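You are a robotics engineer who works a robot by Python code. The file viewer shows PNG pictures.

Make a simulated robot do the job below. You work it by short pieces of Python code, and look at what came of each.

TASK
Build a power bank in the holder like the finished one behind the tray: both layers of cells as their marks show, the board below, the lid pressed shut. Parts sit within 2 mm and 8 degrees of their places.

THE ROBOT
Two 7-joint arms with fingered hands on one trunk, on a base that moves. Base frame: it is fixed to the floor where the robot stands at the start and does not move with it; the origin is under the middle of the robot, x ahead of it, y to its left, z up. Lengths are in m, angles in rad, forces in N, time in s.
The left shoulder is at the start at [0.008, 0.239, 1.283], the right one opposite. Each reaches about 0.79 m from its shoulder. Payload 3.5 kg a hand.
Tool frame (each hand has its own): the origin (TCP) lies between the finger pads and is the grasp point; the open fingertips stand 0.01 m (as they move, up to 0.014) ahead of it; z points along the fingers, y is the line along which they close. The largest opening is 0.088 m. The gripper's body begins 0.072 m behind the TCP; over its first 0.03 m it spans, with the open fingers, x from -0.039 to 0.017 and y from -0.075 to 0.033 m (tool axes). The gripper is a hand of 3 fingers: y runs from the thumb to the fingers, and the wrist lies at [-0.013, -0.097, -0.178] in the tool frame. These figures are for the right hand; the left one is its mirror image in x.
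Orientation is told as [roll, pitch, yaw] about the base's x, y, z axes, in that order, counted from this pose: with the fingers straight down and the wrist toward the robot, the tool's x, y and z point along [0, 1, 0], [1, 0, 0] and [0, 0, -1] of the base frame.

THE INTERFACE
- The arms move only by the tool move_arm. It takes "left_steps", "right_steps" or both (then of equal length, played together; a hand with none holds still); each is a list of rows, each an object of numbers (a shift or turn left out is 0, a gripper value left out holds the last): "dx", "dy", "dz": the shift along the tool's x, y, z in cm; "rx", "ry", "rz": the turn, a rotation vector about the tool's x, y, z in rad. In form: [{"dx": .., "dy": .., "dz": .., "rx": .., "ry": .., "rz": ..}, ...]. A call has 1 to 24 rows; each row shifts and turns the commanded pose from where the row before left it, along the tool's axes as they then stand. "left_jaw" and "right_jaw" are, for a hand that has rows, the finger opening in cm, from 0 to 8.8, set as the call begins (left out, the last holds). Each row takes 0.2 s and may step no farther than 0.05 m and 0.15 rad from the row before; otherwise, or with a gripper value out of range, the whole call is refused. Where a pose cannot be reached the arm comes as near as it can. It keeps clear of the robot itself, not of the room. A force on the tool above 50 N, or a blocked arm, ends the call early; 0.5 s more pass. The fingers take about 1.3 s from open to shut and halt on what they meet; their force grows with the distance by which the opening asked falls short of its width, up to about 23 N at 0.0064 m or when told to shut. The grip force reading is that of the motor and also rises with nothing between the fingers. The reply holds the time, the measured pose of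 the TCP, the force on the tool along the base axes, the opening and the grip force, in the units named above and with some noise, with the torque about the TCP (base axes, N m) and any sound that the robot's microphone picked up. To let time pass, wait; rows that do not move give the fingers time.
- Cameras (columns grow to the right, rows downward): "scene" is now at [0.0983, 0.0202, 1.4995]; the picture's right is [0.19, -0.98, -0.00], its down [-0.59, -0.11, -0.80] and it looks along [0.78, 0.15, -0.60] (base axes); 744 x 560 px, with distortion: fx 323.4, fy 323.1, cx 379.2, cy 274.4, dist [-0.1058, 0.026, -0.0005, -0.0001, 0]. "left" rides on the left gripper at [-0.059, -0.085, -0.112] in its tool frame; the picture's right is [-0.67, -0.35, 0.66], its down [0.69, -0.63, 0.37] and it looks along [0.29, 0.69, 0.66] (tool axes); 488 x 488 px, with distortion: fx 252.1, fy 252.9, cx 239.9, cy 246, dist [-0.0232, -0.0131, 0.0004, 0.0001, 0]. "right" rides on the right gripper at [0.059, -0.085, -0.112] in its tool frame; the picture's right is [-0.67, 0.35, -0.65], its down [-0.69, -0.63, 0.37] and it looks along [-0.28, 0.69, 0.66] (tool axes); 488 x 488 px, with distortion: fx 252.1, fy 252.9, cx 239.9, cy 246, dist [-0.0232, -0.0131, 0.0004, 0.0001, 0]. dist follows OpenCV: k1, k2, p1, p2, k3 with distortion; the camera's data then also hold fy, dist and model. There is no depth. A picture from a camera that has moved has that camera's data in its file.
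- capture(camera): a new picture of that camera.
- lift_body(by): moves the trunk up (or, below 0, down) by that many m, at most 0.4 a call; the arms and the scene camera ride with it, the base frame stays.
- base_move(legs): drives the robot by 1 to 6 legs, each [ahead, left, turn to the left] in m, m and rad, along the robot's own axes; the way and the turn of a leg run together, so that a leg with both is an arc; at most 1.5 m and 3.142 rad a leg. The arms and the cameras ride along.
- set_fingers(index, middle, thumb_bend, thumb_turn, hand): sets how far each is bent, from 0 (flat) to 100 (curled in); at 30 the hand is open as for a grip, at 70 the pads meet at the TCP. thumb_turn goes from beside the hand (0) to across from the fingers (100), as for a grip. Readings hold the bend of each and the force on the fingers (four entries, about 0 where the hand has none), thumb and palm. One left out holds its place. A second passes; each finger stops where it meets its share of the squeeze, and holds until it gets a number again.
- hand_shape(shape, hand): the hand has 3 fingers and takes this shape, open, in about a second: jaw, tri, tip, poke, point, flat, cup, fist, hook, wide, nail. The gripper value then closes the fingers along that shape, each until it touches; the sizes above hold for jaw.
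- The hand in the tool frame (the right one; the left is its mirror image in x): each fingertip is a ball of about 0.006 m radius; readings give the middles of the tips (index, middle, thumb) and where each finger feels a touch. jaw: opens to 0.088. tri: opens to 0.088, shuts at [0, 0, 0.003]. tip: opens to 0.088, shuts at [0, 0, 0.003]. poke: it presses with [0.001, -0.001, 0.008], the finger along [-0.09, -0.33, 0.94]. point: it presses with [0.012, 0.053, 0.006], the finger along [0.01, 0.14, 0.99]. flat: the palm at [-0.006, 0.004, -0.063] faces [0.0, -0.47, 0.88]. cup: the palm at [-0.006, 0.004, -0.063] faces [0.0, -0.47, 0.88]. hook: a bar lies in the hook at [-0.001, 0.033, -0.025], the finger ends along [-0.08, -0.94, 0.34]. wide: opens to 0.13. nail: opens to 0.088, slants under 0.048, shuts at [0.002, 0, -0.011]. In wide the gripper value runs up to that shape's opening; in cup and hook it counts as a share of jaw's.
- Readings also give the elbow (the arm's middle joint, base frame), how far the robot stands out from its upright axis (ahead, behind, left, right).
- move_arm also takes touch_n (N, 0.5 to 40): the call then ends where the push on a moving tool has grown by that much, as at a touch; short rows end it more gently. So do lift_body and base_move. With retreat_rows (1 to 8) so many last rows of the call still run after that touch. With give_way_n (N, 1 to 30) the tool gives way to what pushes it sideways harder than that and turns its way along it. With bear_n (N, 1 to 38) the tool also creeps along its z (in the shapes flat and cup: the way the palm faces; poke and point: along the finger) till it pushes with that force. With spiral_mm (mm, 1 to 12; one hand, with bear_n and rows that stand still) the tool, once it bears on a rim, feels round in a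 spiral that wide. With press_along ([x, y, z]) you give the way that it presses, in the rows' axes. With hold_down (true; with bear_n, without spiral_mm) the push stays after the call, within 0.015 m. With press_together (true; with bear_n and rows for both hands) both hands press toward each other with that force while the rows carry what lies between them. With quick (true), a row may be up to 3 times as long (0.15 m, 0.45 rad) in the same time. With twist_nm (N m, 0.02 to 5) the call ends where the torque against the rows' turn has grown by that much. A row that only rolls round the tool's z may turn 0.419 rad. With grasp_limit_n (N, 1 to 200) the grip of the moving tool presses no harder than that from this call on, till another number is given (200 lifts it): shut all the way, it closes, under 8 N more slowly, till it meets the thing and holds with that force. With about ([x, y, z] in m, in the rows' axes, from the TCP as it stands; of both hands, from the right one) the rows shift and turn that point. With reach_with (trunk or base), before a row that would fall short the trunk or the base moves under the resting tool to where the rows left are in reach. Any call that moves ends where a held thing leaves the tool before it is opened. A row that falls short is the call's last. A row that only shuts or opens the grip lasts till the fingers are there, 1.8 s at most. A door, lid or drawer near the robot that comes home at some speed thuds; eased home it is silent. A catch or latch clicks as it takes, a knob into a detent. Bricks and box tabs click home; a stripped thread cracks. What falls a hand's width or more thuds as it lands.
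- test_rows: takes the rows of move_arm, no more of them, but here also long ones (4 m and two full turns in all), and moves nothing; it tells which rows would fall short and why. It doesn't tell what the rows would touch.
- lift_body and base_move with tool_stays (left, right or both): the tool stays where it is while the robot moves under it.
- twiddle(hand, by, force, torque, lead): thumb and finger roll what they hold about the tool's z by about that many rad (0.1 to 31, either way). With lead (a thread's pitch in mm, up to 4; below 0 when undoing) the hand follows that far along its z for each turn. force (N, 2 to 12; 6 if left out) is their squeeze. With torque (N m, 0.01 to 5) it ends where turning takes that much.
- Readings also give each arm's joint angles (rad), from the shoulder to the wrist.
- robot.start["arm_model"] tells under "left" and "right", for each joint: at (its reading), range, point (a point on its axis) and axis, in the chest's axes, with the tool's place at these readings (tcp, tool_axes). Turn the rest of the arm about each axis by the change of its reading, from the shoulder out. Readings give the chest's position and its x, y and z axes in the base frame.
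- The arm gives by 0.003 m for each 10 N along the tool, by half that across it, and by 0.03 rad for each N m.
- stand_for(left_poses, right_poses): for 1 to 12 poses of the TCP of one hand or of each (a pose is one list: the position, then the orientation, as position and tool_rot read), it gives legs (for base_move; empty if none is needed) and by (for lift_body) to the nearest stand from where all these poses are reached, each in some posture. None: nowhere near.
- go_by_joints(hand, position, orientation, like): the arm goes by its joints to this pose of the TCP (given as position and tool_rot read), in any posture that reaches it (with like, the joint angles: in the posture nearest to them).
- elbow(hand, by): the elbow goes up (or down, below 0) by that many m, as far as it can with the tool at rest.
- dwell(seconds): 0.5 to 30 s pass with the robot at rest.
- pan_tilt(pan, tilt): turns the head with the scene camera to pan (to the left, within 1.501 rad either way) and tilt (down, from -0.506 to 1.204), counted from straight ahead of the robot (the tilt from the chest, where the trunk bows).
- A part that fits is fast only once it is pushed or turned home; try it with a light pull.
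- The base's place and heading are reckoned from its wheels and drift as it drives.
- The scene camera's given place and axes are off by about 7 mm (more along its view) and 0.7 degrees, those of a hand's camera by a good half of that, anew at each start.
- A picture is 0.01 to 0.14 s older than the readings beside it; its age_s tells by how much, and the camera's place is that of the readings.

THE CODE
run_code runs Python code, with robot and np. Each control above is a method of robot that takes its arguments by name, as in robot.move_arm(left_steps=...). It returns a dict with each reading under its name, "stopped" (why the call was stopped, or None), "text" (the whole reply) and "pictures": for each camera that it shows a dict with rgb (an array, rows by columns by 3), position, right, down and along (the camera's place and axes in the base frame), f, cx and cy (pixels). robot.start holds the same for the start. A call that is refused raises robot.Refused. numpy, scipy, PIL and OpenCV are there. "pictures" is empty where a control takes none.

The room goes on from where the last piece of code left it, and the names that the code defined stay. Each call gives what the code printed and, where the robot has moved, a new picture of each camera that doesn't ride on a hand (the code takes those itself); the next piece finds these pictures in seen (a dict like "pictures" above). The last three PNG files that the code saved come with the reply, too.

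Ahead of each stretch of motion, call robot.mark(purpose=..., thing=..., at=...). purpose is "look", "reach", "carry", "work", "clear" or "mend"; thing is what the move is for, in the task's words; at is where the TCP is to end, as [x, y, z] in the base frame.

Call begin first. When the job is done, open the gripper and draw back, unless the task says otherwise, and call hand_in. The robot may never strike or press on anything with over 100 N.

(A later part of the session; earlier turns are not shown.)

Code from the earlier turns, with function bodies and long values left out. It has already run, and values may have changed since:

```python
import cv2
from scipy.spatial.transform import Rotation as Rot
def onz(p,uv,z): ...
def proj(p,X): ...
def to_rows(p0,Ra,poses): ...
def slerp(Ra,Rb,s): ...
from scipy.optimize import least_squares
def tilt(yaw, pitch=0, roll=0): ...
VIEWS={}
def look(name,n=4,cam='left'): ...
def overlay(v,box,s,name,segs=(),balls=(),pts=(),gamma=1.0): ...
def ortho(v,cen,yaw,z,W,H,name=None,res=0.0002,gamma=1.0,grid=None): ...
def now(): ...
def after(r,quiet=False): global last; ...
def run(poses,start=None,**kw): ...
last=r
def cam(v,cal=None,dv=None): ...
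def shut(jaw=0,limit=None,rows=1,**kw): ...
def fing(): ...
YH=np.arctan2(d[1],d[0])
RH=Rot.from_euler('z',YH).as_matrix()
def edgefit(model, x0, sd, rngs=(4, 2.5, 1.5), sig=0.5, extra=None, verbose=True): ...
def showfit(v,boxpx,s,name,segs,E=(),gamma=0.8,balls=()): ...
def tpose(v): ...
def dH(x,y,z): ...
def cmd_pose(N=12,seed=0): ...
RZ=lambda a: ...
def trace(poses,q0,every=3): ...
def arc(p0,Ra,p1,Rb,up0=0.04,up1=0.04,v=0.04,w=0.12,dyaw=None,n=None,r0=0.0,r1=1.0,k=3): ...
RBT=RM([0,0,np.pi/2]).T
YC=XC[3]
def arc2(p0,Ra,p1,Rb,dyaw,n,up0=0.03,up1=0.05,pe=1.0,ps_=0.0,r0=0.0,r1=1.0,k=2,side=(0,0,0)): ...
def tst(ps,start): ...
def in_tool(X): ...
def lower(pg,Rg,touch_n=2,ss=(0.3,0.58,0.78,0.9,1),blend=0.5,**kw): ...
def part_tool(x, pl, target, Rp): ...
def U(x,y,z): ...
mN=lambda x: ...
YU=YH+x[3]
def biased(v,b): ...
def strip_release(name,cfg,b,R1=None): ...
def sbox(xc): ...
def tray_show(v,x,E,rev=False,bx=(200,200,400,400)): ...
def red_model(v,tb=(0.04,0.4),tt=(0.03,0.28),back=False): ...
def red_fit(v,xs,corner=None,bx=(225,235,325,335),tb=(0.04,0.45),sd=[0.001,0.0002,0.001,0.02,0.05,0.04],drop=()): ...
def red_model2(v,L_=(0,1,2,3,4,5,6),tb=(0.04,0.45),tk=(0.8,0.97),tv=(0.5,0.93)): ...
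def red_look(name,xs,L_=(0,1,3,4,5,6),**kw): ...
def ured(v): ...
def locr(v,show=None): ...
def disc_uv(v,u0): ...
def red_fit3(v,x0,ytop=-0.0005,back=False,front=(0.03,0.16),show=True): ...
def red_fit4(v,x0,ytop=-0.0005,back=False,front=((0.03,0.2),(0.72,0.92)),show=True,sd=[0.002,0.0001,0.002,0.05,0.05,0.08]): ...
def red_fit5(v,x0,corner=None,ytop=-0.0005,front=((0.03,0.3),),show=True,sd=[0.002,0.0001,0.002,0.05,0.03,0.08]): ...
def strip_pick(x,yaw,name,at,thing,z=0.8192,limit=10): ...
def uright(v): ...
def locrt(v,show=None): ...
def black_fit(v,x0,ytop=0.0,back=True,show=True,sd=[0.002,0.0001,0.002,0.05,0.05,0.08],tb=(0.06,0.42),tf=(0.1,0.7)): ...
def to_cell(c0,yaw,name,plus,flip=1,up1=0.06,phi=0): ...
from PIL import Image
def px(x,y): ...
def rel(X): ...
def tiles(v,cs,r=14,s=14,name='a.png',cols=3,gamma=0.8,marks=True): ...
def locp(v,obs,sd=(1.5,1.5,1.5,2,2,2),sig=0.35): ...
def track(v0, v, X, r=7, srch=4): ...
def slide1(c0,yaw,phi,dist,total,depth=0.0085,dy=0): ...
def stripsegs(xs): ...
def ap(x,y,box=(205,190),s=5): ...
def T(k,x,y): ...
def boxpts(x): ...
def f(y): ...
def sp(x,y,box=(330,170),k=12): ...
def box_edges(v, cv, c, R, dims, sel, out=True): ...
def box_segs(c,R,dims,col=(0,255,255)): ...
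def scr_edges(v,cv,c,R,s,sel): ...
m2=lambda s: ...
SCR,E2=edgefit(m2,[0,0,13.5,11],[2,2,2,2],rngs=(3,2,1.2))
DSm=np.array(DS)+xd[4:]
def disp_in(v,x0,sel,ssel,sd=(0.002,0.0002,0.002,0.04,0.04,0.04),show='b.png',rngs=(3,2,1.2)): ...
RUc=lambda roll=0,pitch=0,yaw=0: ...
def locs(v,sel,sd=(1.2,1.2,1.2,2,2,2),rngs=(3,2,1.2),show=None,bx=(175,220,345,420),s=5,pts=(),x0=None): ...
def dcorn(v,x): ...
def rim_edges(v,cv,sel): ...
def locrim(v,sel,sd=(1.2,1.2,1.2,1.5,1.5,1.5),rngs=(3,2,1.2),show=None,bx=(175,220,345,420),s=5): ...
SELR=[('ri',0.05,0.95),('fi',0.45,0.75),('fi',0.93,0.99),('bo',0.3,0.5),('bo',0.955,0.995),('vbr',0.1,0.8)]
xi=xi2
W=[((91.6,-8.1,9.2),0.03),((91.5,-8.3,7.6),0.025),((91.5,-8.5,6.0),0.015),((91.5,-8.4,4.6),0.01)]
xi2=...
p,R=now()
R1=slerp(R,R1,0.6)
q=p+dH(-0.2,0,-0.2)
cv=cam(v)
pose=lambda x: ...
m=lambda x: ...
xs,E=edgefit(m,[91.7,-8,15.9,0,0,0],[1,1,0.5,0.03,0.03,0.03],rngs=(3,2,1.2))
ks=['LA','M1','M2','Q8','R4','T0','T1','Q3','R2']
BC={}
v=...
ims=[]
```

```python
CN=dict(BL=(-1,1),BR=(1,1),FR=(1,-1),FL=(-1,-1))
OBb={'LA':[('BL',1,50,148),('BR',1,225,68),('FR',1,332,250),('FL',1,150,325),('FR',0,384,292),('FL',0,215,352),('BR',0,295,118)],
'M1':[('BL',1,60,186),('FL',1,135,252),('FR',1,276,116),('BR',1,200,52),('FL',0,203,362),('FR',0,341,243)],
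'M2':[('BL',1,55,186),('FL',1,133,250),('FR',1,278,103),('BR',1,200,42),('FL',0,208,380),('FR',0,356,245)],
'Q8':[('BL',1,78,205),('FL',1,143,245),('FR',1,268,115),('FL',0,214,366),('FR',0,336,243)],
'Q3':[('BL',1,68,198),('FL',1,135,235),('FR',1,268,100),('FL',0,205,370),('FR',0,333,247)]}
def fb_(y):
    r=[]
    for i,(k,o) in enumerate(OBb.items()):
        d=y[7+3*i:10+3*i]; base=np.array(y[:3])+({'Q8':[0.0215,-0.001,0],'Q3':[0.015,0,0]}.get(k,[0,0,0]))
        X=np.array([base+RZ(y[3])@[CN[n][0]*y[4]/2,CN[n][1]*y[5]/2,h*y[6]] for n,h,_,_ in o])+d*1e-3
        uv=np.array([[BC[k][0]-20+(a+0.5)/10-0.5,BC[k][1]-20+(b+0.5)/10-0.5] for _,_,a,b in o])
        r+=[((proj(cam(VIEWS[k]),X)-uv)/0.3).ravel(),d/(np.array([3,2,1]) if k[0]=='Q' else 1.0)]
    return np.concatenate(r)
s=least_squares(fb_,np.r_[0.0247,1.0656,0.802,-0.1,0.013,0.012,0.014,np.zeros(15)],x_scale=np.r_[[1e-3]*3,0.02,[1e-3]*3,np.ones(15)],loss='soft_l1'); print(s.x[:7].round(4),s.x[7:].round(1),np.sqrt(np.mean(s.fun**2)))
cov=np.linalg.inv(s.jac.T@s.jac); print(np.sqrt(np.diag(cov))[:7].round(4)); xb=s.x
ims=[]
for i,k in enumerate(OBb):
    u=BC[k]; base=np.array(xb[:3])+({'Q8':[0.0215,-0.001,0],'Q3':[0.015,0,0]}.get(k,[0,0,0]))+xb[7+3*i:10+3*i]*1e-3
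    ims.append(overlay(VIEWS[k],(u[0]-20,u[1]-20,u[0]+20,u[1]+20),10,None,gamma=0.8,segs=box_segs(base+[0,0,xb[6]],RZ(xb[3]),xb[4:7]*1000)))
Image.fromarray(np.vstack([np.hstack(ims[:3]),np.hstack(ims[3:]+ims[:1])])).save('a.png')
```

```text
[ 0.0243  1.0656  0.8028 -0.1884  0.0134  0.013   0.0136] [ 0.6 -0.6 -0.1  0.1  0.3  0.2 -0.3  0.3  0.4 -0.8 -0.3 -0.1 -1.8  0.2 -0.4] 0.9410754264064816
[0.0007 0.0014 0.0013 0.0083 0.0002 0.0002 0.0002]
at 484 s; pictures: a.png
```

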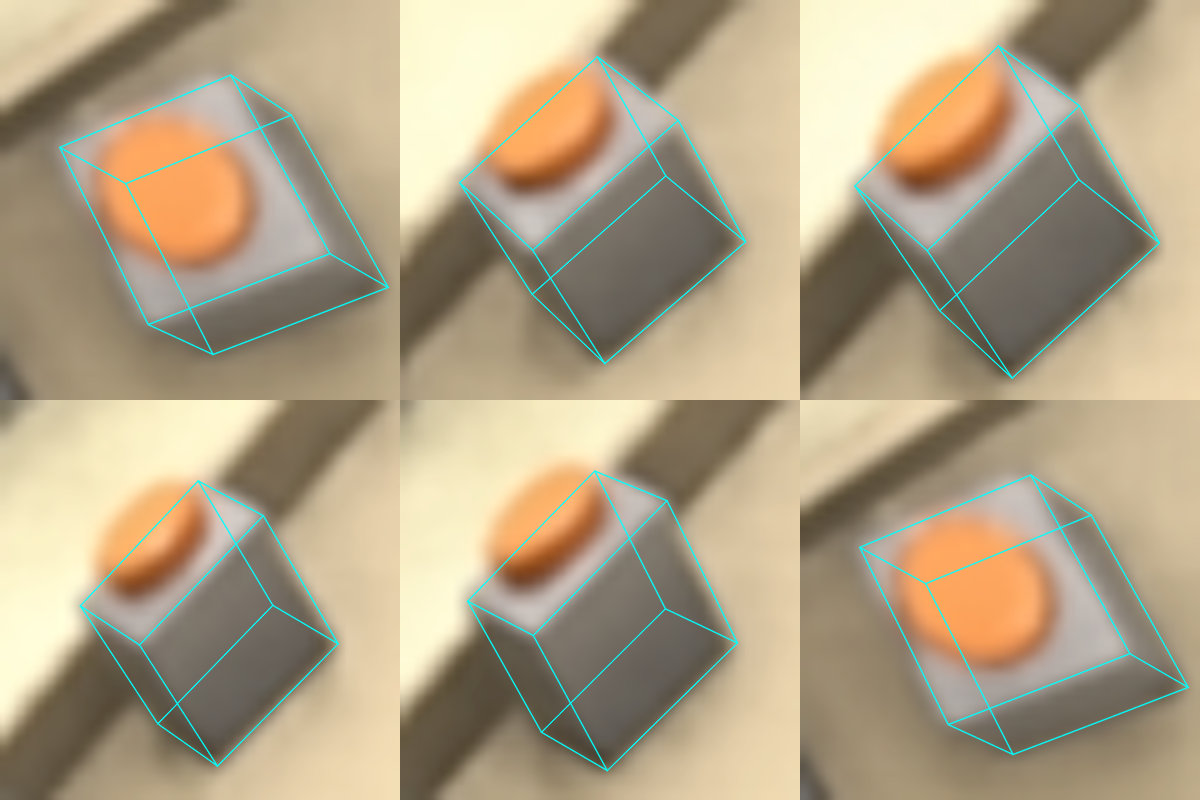

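```python
def side_view(v,x,name=None,y0=-60,y1=60,z0=-60,z1=20,res=0.12):
    cv=cam(v,dv=np.zeros(6)); p,R=v['tp'],v['tR']; ys=np.arange(y0,y1,res); zs=np.arange(z0,z1,res); Yg,Zg=np.meshgrid(ys,zs)
    P=p+np.stack([np.full_like(Yg,x),Yg,Zg],-1).reshape(-1,3)@R.T*1e-3
    uv=proj(cv,P).reshape(*Yg.shape,2).astype(np.float32); im=cv2.remap(v['rgb'],uv[...,0],uv[...,1],cv2.INTER_CUBIC); im=(255*(im/255.)**0.6).astype(np.uint8)
    for y in range(y0,y1,10): px=int((y-y0)/res); im[::8,px]=(255,0,0); cv2.putText(im,str(y),(px+2,14),0,0.4,(0,0,255),1)
    for z in range(z0,z1,10): py=int((z-z0)/res); im[py,::8]=(255,0,0); cv2.putText(im,str(z),(2,py+14),0,0.4,(0,0,255),1)
    if name: Image.fromarray(im).save(name)
    return im
print(list(VIEWS))
side_view(VIEWS['S7'],0,'a.png')
overlay(VIEWS['S7'],(0,100,330,400),3,'b.png',gamma=0.6)
s=VIEWS['S7s']; overlay(s,(670,360,744,480),8,'c.png',gamma=0.7)
```

```text
['LA', 'L1', 'S5', 'S4', 'B1', 'B2', 'B3', 'B4', 'B5', 'S6', 'B6', 'B7', 'C1', 'C2', 'C3', 'C4', 'C5', 'D1', 'D2', 'D3', 'D4', 'D5', 'D6', 'D7', 'D8', 'D9', 'D10', 'D11', 'D12', 'D13', 'D13b', 'S7', 'D14', 'D15', 'D16', 'D17', 'D18', 'D19', 'D20', 'D21', 'D22', 'D23', 'D24', 'D25', 'D26', 'D27', 'D28', 'D29', 'D30', 'D31', 'D32', 'D33', 'D34', 'D35', 'F1', 'F2', 'F3', 'F4', 'F5', 'F6', 'F7', 'F8', 'F9', 'F10', 'F11', 'F12', 'S8', 'G0', 'G1', 'G2', 'G3', 'G4', 'G5', 'G6', 'G7', 'G8', 'G9', 'G10', 'H1', 'H2', 'H3', 'H4', 'H5', 'H6', 'H7', 'H8', 'H9', 'H10', 'H11', 'H12', 'H13', 'I1', 'I2', 'I3', 'I4', 'I5', 'I6_0', 'I7', 'I8', 'I9', 'I10', 'I11', 'J1', 'J2', 'J3', 'J4', 'J5', 'J6', 'K1', 'K2', 'K3', 'K4', 'K5', 'K6', 'M1', 'M2', 'M3', 'M4', 'M5', 'M6', 'M7', 'M8', 'M9', 'M9b', 'M10', 'M11', 'M12', 'M13', 'M14', 'N0', 'N1', 'N2', 'N3', 'N4', 'N5', 'N6', 'N7', 'N8', 'N9',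 'N10', 'N11', 'N12', 'N13', 'N14', 'N15', 'N16', 'N17', 'N18', 'N19', 'N20', 'N21', 'N22', 'N23', 'N24', 'N25', 'N26', 'O1', 'O2', 'O3', 'O4', 'O5', 'O6', 'O7', 'O8', 'P1', 'P2', 'P3', 'P4', 'P5', 'P6', 'Q1', 'Q2', 'Q3', 'Q3s', 'Q4', 'Q5', 'Q6', 'Q7', 'Q8', 'Q9', 'Q10', 'Q11', 'Q12', 'Q12s', 'Q13', 'Q13s', 'R0', 'R1', 'R2', 'R3', 'R4', 'R5', 'R6', 'R7', 'S0', 'S1', 'S2', 'S3', 'S7s', 'T0', 'T1', 'T2', 'T3', 'T4', 'T5', 'T6', 'T7']
at 484 s; pictures: a.png, b.png, c.png
```

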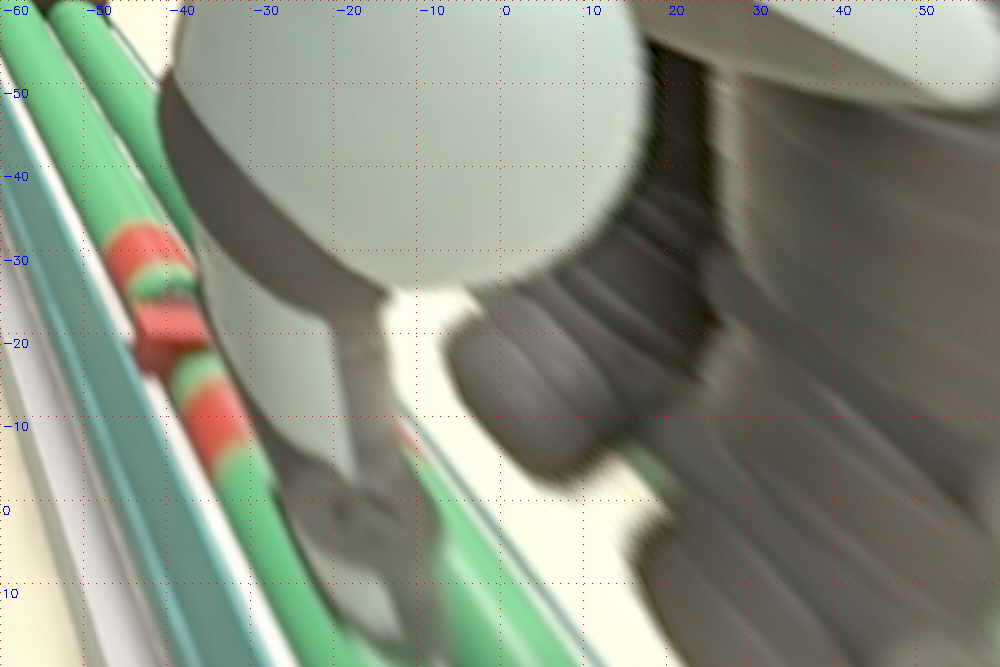

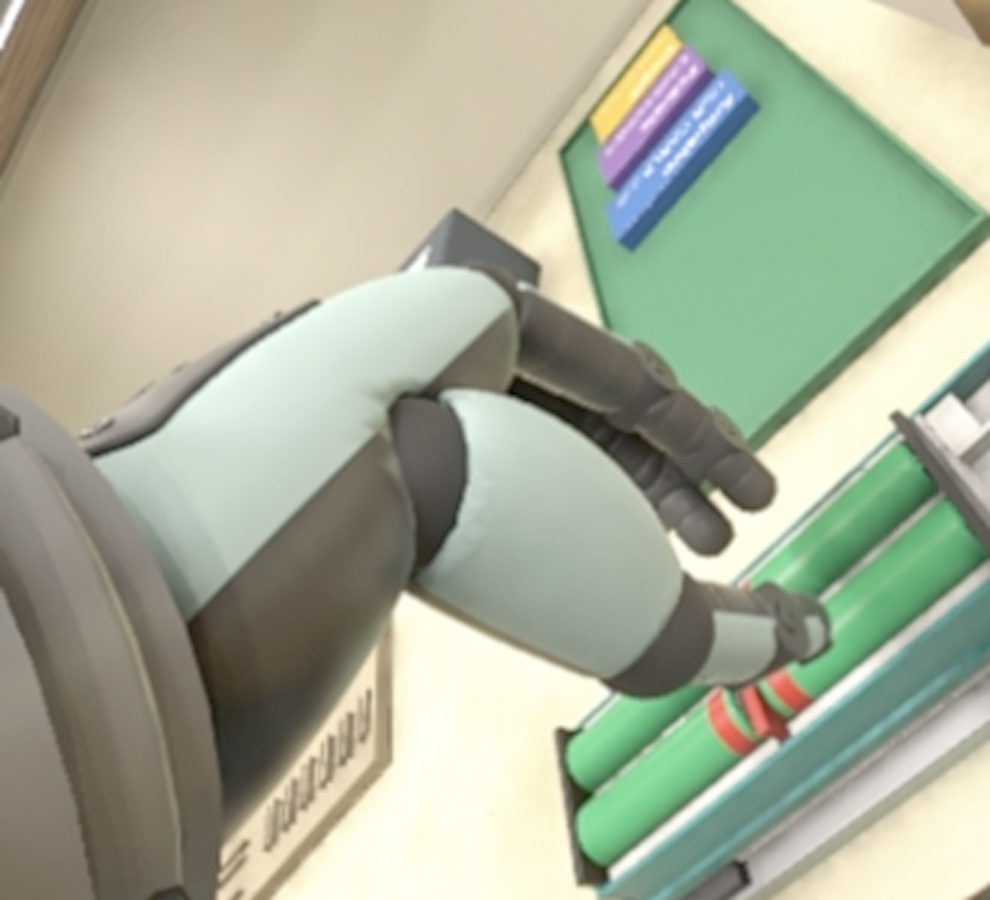

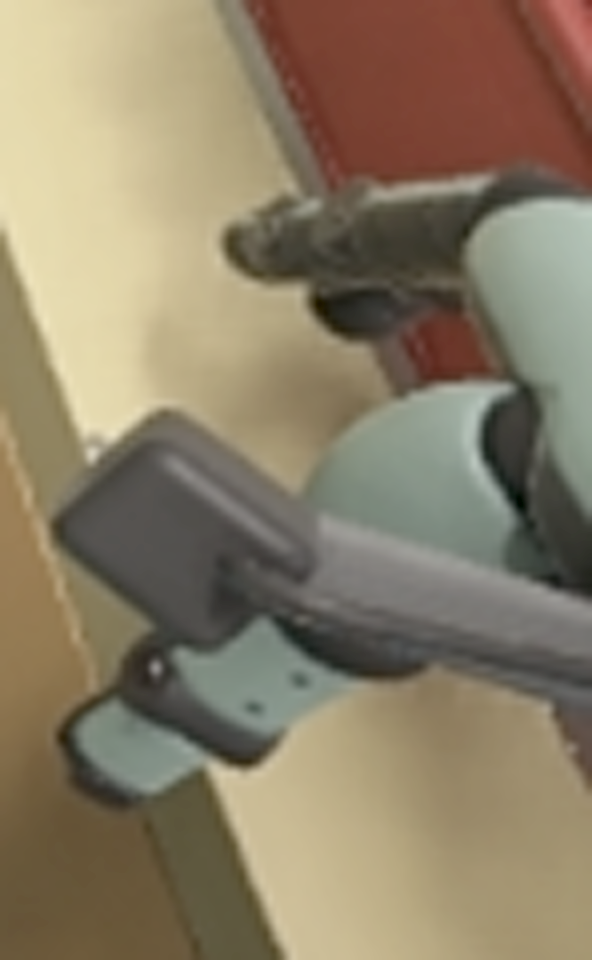

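```python
ims=[ortho(VIEWS[k],[0.03 if k in('LA','M2') else 0.051,1.065],YC,z,0.08,0.07,None,res=0.0002,grid=0.01,gamma=0.8) for k,z in(('LA',0.8028),('M2',0.8028),('Q8',0.8028),('LA',0.8164),('M2',0.8164),('Q8',0.8164))]
Image.fromarray(np.vstack([np.hstack(ims[:3]),np.hstack(ims[3:])])).save('a.png')
b0=np.array([0.0453,1.0644,0.8164])
p,R=now()
for yaw in(np.pi/2-0.188,-0.188):
    t=robot.test_rows(left_steps=to_rows(p,R,[(b0+[0,0,0.03],tilt(yaw,0)),(b0,tilt(yaw,0))]))['text'].split('left fingertips')[0]; print(round(yaw,2),t[:400])
```

```text
1.38 every row is in reach

-0.19 left hand would fall short: row 1, 2 (row 1: the arm is stretched; short by 0.076 m and 0.209 rad; the last pose is in reach with the trunk moved by -0.25 m; with reach_with the robot looks for a place from which the rows are in reach)
at 484 s; pictures: scene, a.png
```

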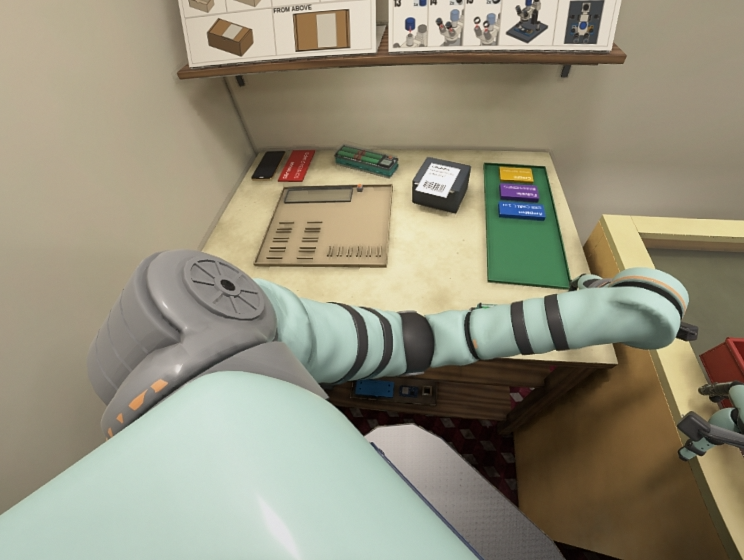

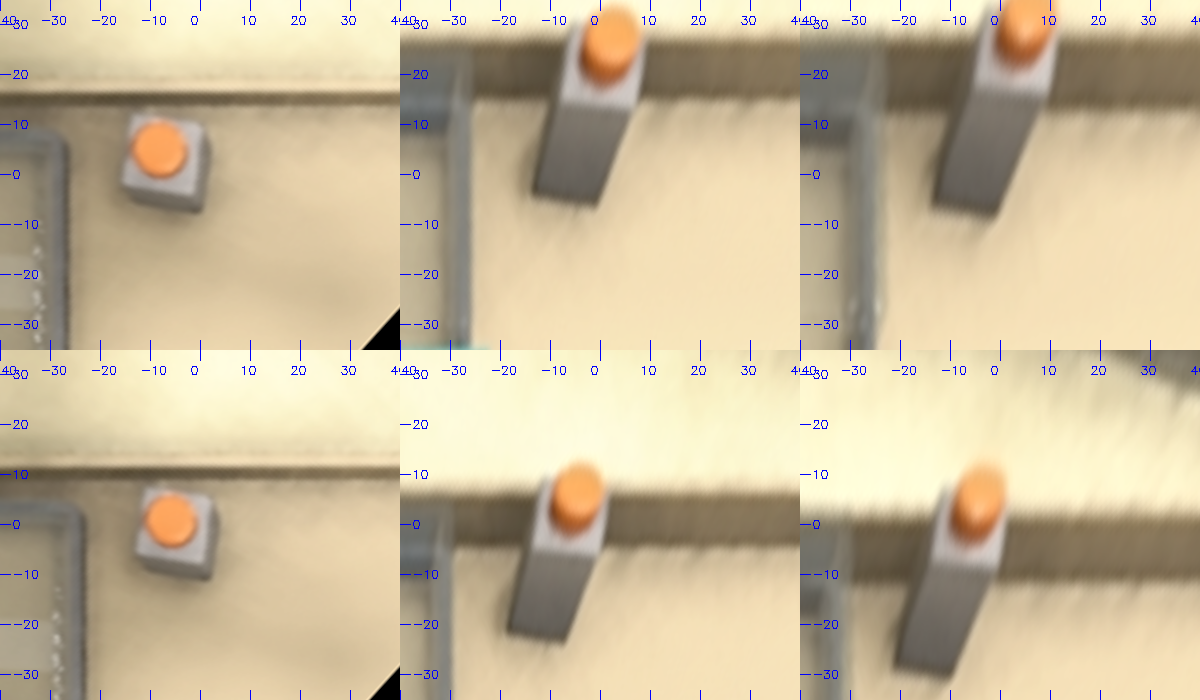

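```python
BS=(13.3,13.1,13.6); yb=-0.188
Rg=tilt(np.pi/2+yb,0); p1=b0+[0,0,0.0195]
robot.mark(purpose='reach',thing='button',at=(b0+[0,0,0.002]).round(4).tolist())
after(robot.hand_shape(shape='tip',hand='left')); fing()
p,R,_=cmd_pose(); ps=arc(p,R,p1,Rg,0.02,0.05); t=tst(ps,(p,R)); print(len(ps),t); trace(ps,np.array(last['left_joint angles']),every=4)
print(np.array([q[0] for q in ps]).round(3)[::2])
```

```text
t 484.5 stop: None p [0.465  0.6288 0.8785] rpy [-0.075   0.0095  1.4801] F [0.7, -0.1, 0.3] M [-0.01, 0.04, 0.0] w 0.0829 g 0.0 elb [0.1678, 0.5477, 0.9392]
tips [[-0.0007, 0.0492, 0.0018], [0.0075, -0.0025, -0.0351], [0.0003, -0.0499, 0.0007]] ff [0.0, 0.0, 0.0, 0.0, 0.0, 0.0] q [0.733, -0.002, -0.581, 1.642, 0.702, -2.501, 2.293]
19 (np.float64(0.008), np.float64(3.86), 'every row is in reach')
0 [ 0.72  0.01 -0.56  1.66  0.71 -2.51  2.28] 0.0 0.0 elb [0.17 0.55 0.94] wr [0.43 0.54 1.06]
4 [ 0.61  0.3  -0.42  1.88  0.84 -2.43  2.09] 0.0 0.0 elb [0.09 0.61 0.93] wr [0.34 0.63 1.07]
8 [ 0.48  0.68 -0.24  1.89  0.93 -2.05  1.74] 0.0 0.0 elb [-0.02  0.66  0.97] wr [0.23 0.74 1.06]
12 [ 0.38  0.92 -0.08  1.62  0.97 -1.58  1.28] 0.0 0.0 elb [-0.09  0.67  1.01] wr [0.13 0.85 1.05]
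16 [ 0.48  0.99 -0.03  1.07  1.05 -1.17  0.69] 0.0 0.0 elb [-0.08  0.69  1.04] wr [0.03 0.96 1.03]
18 [ 0.54  0.98 -0.04  0.9   1.05 -1.07  0.53] 0.0 0.0 elb [-0.07  0.7   1.04] wr [0.01 0.97 1.01]
[[0.46  0.633 0.884]
 [0.427 0.667 0.888]
 [0.374 0.723 0.889]
 [0.32  0.779 0.888]
 [0.267 0.834 0.885]
 [0.213 0.89  0.881]
 [0.16  0.945 0.875]
 [0.107 1.001 0.866]
 [0.061 1.048 0.852]
 [0.045 1.064 0.836]]
at 485 s; pictures: scene
```

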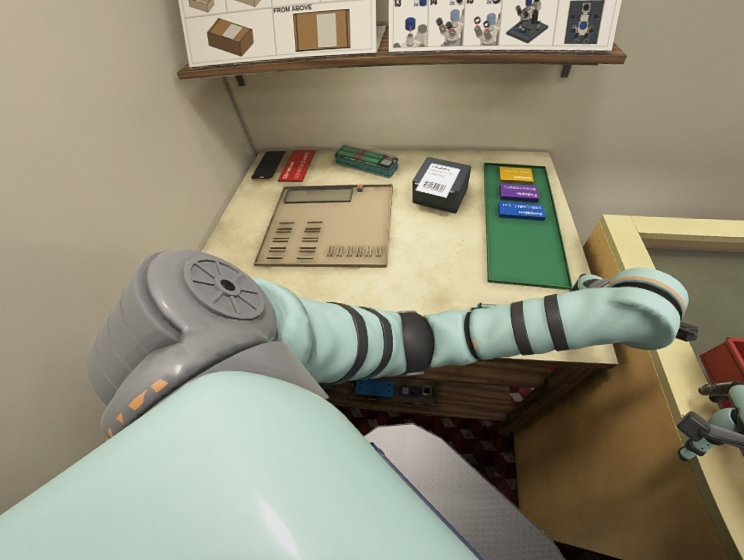

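```python
cs=cam(VIEWS['S7s']); print(onz(cs,(414,203),0.80),onz(cs,(457,211),0.80),onz(cs,(413,186),0.85))
ps=arc2(p,R,p1,Rg,0,19,up0=0.03,up1=0.065,side=(-0.03,-0.02,0),k=3); t=tst(ps,(p,R)); print(t); print(np.array([q[0] for q in ps]).round(3)[::2])
assert 'every row' in t[2]
run(ps,(p,R),left_jaw=2.0); fing()
v=look('U0',5)
overlay(v,(205,210,335,340),7,'a.png',segs=box_segs(b0,RZ(yb),BS))
```

```text
[0.1914 1.0076 0.8   ] [0.2993 0.9734 0.8   ] [0.1888 1.0146 0.85  ]
(np.float64(0.008), np.float64(3.94), 'every row is in reach')
[[0.461 0.626 0.884]
 [0.418 0.654 0.893]
 [0.359 0.706 0.896]
 [0.302 0.761 0.897]
 [0.247 0.817 0.895]
 [0.192 0.874 0.89 ]
 [0.14  0.932 0.884]
 [0.089 0.991 0.873]
 [0.049 1.047 0.854]
 [0.045 1.064 0.836]]
t 489.4 stop: None p [0.0448 1.0657 0.8345] rpy [-0.0042  0.001   1.3869] F [-0.6, 0.2, 0.9] M [-0.02, 0.0, -0.01] w 0.0202 g 0.0 elb [-0.071, 0.696, 1.031]
tips [[-0.0002, 0.0162, 0.0037], [0.0077, -0.0034, -0.0388], [-0.0003, -0.0165, 0.0016]] ff [0.0, 0.0, 0.1, 0.1, 0.0, 0.0] q [0.525, 0.949, 0.03, 0.929, 1.011, -1.112, 0.541]
at 489 s; pictures: scene, a.png
```

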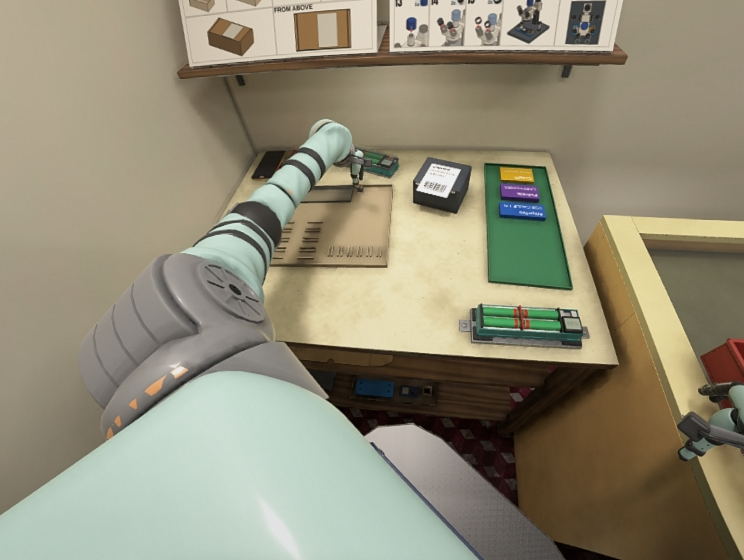

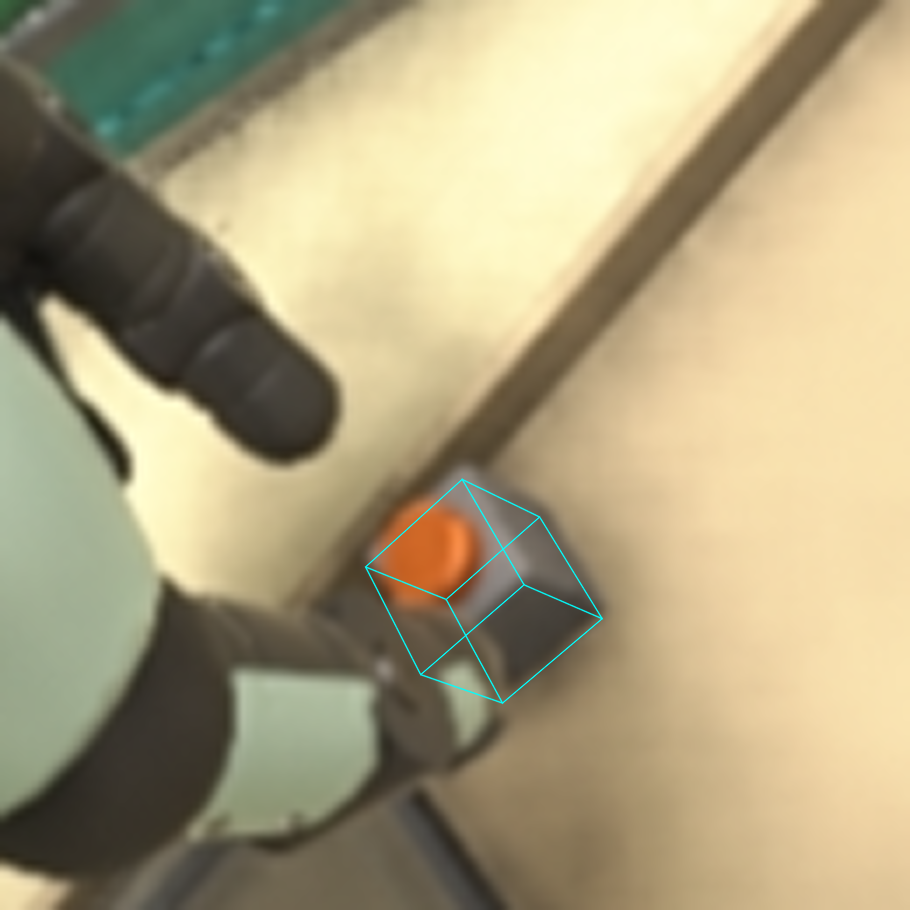

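```python
cv=cam(v)
obs=[((1,1,0),(464,466)),((1,-1,0),(525,572)),((1,-1,1),(601,611)),((1,1,1),(545,507)),((-1,1,0),(366,557))]
f=lambda x:np.r_[np.concatenate([(proj(cv,x[:3]+RZ(x[3])@(np.array([a*BS[0]/2,b*BS[1]/2,-h*BS[2]])*1e-3))[0]-ap(*u,box=(205,210),s=7))/0.4 for (a,b,h),u in obs]),(x[2]-0.8164)/0.0005,(x[3]-yb)/0.02]
s=least_squares(f,[*b0,yb],x_scale=[1e-3]*3+[0.02]); print(s.x,s.fun.round(1)); b1=s.x[:3]; yb1=s.x[3]
Rg=tilt(np.pi/2+yb1,0); pg=b1-Rg@[0,0.0012,-0.0005]
lower(pg,Rg,ss=(0.35,0.62,0.8,0.92,1),touch_n=1.8,left_jaw=1.9); print(in_tool(b1))
v=look('U1',4); overlay(v,(205,210,335,340),7,'a.png',segs=box_segs(b1,RZ(yb1),BS))
```

```text
[ 0.0461  1.0649  0.8165 -0.1964] [ 0.   0.9  0.1  0.7  0.8 -0.9 -1.3 -0.1  0.4 -0.6  0.2 -0.4]
t 490.9 stop: stopped in row 4 (left hand): the force on the tool changed by as much as was asked; the commanded pose now lies on the row's line, as far along as the tool got p [0.0457 1.0645 0.8207] rpy [-0.0025  0.0027  1.3771] F [-0.2, -0.1, -0.2] M [0.01, -0.01, -0.04] w 0.0195 g 0.1 elb [-0.0654, 0.6969, 1.0302]
   > stopped in row 4 (left hand): the force on the tool changed by as much as was asked; the commanded pose now lies on the row's line, as far along as the tool got
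tips [[-0.0007, 0.0153, 0.0032], [0.0077, -0.0034, -0.0388], [0.0002, -0.0156, 0.0024]] ff [0.0, 0.0, 0.1, 0.0, 0.0, 0.0] q [0.525, 0.93, 0.023, 0.895, 1.002, -1.07, 0.506]
[-0.38  0.51  4.18]
at 491 s; pictures: scene, a.png
```

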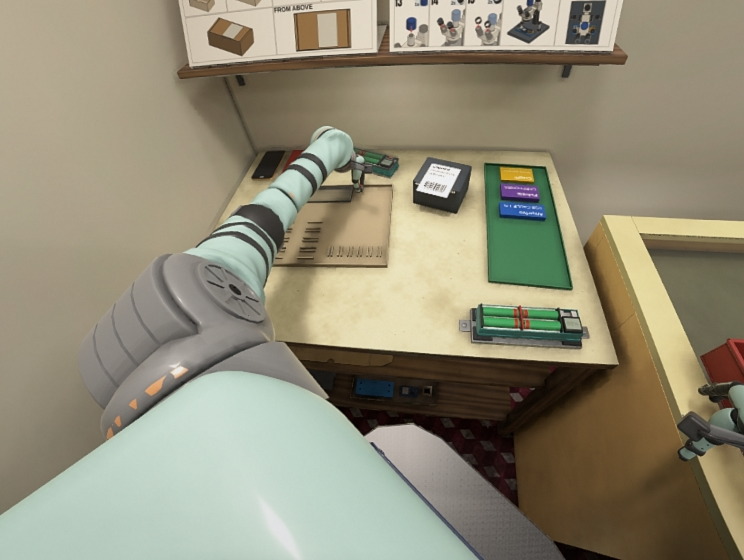

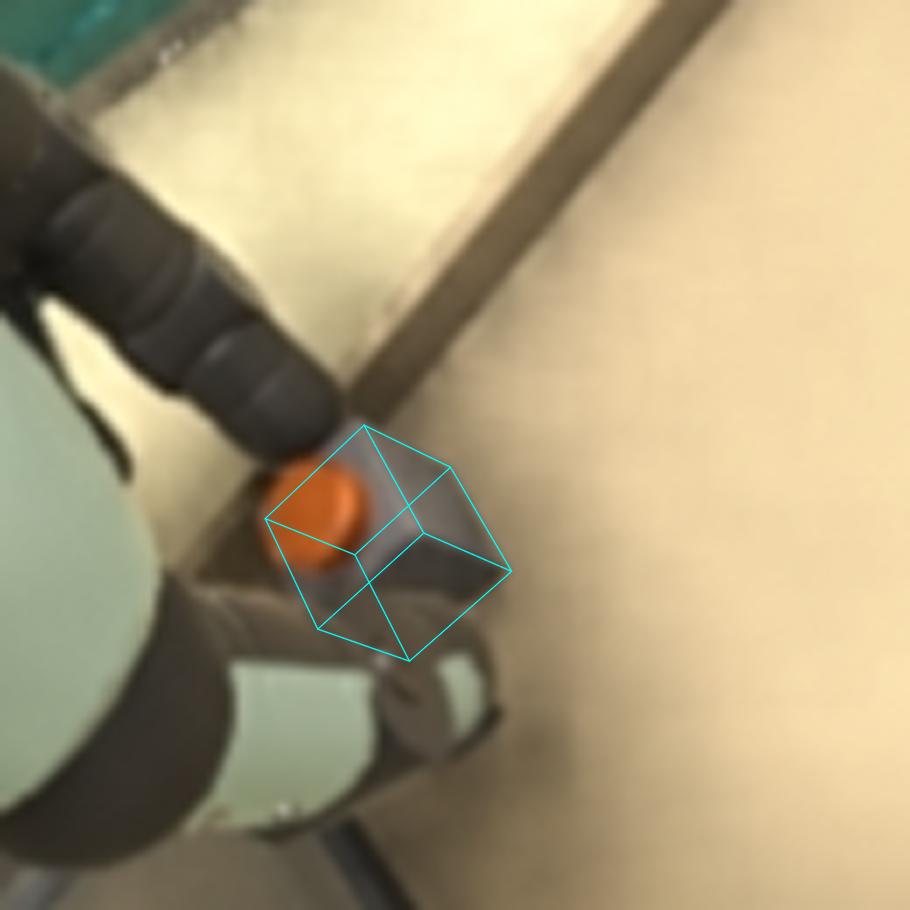

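```python
robot.mark(purpose='work',thing='button',at=(now()[0]+[0,-0.007,-0.004]).round(4).tolist())
shut(0,limit=3); fing()
p,R=now(); e=-R[:,1]
run([(p+e*0.002+[0,0,-0.0004],R),(p+e*0.0055+[0,0,-0.001],R),(p+e*0.0075+[0,0,-0.0013],R)],(p,R)); fing()
def but_in(v,x0,sel,show='b.png',sd=(0.002,0.0002,0.002,0.08,0.08,0.05),rngs=(3,2,1.2)):
    p,R=tpose(v); cv=cam(v); pose=lambda x:(p+R@x[:3],R@Rot.from_rotvec(x[3:6]).as_matrix()@RBT)
    m=lambda x:box_edges(v,cv,*pose(x),BS,sel)
    x,E=edgefit(m,x0,sd,rngs=rngs,verbose=False); print('button in tool',(x[:3]*1000).round(2),x[3:].round(3),[len(e) for e in E])
    if show: showfit(v,np.array((225,240,295,310)),12,show,box_segs(*pose(x),BS),E,gamma=0.6)
    return x
v=look('U2',4); overlay(v,(205,210,335,340),7,'a.png',segs=box_segs(b1+e*0.0075,RZ(yb1),BS))
```

```text
t 492.0 stop: None p [0.0461 1.0658 0.8216] rpy [-0.0019  0.0027  1.3774] F [-0.3, 0.1, 1.3] M [0.03, 0.0, 0.01] w 0.0069 g 2.9 elb [-0.0659, 0.6951, 1.0288]
   > left_mean force: [0.04, 0.25, 0.66]
   > left_touch: [[-0.0002, 0.0071, 0.0052], -, [0.0001, -0.0075, 0.0047]]
tips [[-0.0008, 0.0114, 0.0043], [0.0079, -0.0032, -0.0434], [0.0006, -0.012, 0.0034]] ff [3.2, 0.0, 0.0, 0.0, 3.3, 0.1] q [0.527, 0.932, 0.023, 0.894, 1.002, -1.072, 0.504]
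t 493.0 stop: None p [0.0449 1.0578 0.8215] rpy [-0.0036  0.001   1.3762] F [0.3, -0.2, 2.6] M [0.0, 0.01, 0.01] w 0.0063 g 2.8 elb [-0.0761, 0.6873, 1.0247]
   > left_touch: [[-0.0012, 0.008, 0.0043], -, [-0.0005, -0.0073, 0.0055]]
tips [[-0.0008, 0.0114, 0.0043], [0.0077, -0.0031, -0.0442], [-0.0002, -0.0103, 0.0031]] ff [3.8, 0.0, 0.0, 0.1, 3.9, 0.1] q [0.487, 0.935, 0.03, 0.953, 1.0, -1.086, 0.541]
at 493 s; pictures: scene, a.png
```

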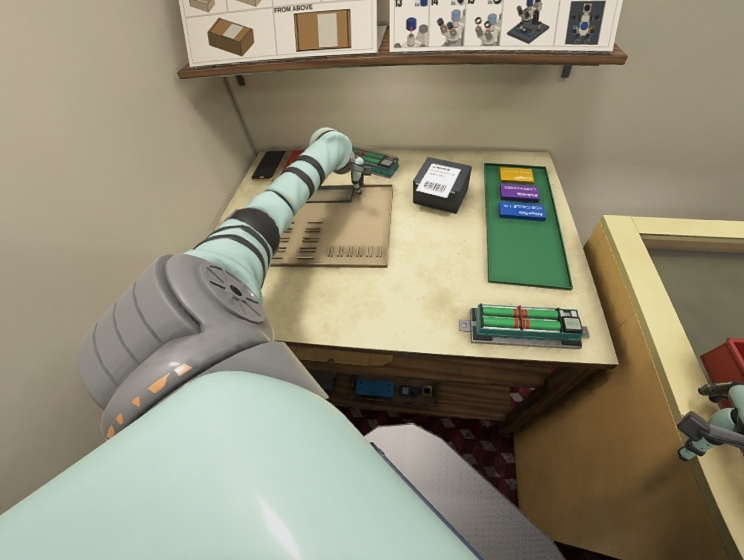

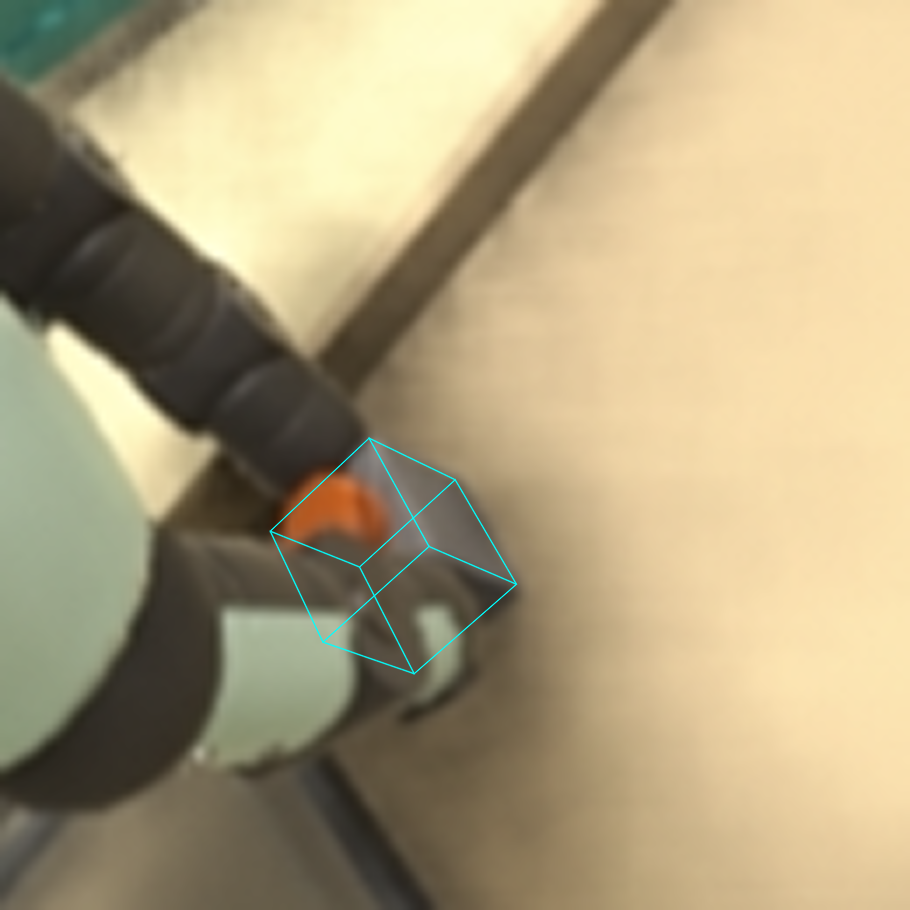

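```python
b2=b1+e*0.0083; print(in_tool(b2))
p,R=now(); pg=b2-R@[0,0.0005,0.0003]; print((cmd_pose()[0]-p)*1000)
robot.mark(purpose='reach',thing='button',at=pg.round(4).tolist())
pc=cmd_pose()[0]; st=p+(pc-p)*0.7
run([(st+(pg-st)*s,R) for s in(0.02,0.35,0.7,1)],(st,R),left_jaw=1.55,touch_n=2.5); fing(); print(in_tool(b2))
shut(0,limit=5); fing(); print(in_tool(b2))
v=look('U3',4); overlay(v,(205,210,335,340),7,'a.png',segs=box_segs(b2,RZ(yb1),BS))
```

```text
[ 0.17 -1.08  5.04]
[ 0.6608 -1.9524 -0.3649]
t 494.9 stop: None p [0.0429 1.0572 0.816 ] rpy [-0.0039  0.0051  1.3775] F [-0.7, -0.1, 0.5] M [-0.03, -0.02, 0.0] w 0.0181 g 0.0 elb [-0.0731, 0.6902, 1.0219]
tips [[-0.0013, 0.0135, 0.0036], [0.0065, -0.0021, -0.0399], [0.0001, -0.0152, 0.0017]] ff [0.0, 0.0, 0.0, 0.1, 0.0, 0.1] q [0.487, 0.93, 0.028, 0.942, 0.997, -1.073, 0.531]
[-1.68 -0.1  -0.52]
t 496.0 stop: None p [0.0429 1.0572 0.8163] rpy [-0.0043  0.0045  1.3781] F [-0.3, 0.3, 0.0] M [-0.02, 0.02, 0.0] w 0.0103 g 5.1 elb [-0.0731, 0.6902, 1.0219]
   > left_mean force: [0.23, -0.25, 0.12]
   > left_touch: [[0.0, 0.0067, 0.0043], -, [-0.0005, -0.0075, 0.0018]]
tips [[-0.0014, 0.0095, 0.0035], [0.007, -0.0024, -0.0439], [0.0006, -0.0125, 0.0016]] ff [4.4, 0.0, 0.0, 0.0, 4.3, 0.1] q [0.487, 0.93, 0.028, 0.942, 0.997, -1.073, 0.532]
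[-1.68 -0.12 -0.2 ]
at 496 s; pictures: scene, a.png
```

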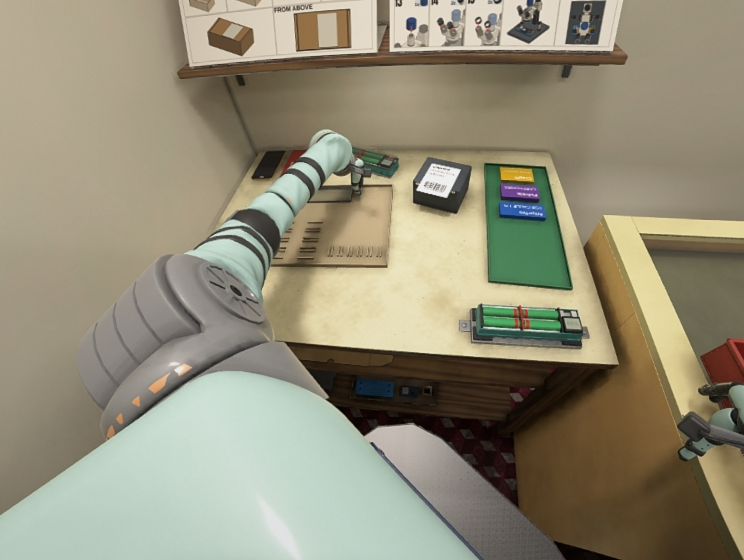

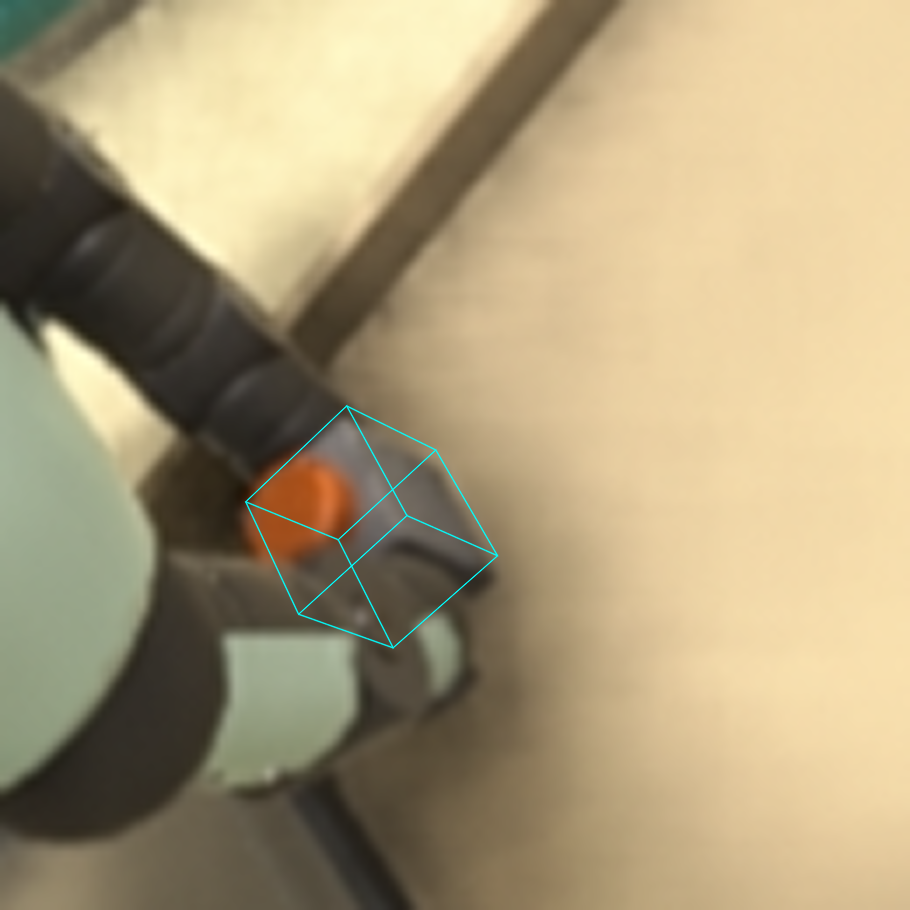

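```python
sp_=np.array([0.26,0.76,0.8145]); R1=tilt(np.pi/2+YU,0)
p,R,_=cmd_pose(); ps=arc2(p+[0,0,0.004],R,sp_+[0,0,0.006],R1,0,14,up0=0.06,up1=0.05,side=(-0.025,-0.02,0),k=3); ps=[(p+[0,0,0.004],R)]+ps
t=tst(ps,(p,R)); print(t); print(np.array([q[0] for q in ps]).round(3)[::2]); trace(ps,np.array(last['left_joint angles']),every=5)
assert 'every row' in t[2]
robot.mark(purpose='carry',thing='button',at=sp_.round(4).tolist())
run(ps,(p,R)); fing()
v=look('U4',4); p,R=now(); overlay(v,(205,210,335,340),7,'a.png',segs=box_segs(p+R@[-0.0012,-0.0008,0.0003],R@RBT,BS))
```

```text
(np.float64(0.01), np.float64(3.61), 'every row is in reach')
[[0.045 1.057 0.82 ]
 [0.045 1.041 0.837]
 [0.073 0.985 0.855]
 [0.112 0.924 0.861]
 [0.154 0.866 0.861]
 [0.199 0.81  0.854]
 [0.244 0.765 0.836]
 [0.26  0.76  0.82 ]]
0 [ 0.5   0.93  0.03  0.92  1.   -1.06  0.51] 0.0 0.0 elb [-0.07  0.69  1.02] wr [0.01 0.96 1.  ]
5 [ 0.22  0.92  0.09  1.62  0.96 -1.48  1.09] 0.0 0.0 elb [-0.12  0.65  1.  ] wr [0.06 0.86 1.04]
10 [ 0.23  0.63 -0.12  2.05  0.82 -2.03  1.64] 0.0 0.0 elb [-0.07  0.6   0.94] wr [0.18 0.71 1.03]
14 [ 0.29  0.46 -0.31  1.99  0.64 -2.1   1.79] 0.0 0.0 elb [-0.02  0.58  0.91] wr [0.24 0.66 1.  ]
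t 500.2 stop: None p [0.2575 0.761  0.8196] rpy [-0.0019  0.0079  1.4882] F [-0.2, -0.2, 0.4] M [0.02, 0.0, 0.0] w 0.0132 g 4.7 elb [-0.0252, 0.5908, 0.9137]
   > left_touch: [[-0.0009, 0.007, 0.0033], -, [-0.0012, -0.0067, 0.0017]]
tips [[-0.0019, 0.0103, 0.0032], [0.0069, -0.0018, -0.0482], [-0.001, -0.0119, 0.0016]] ff [4.3, 0.0, 0.0, 0.1, 4.3, 0.0] q [0.302, 0.487, -0.328, 1.998, 0.677, -2.115, 1.831]
at 500 s; pictures: scene, a.png
```

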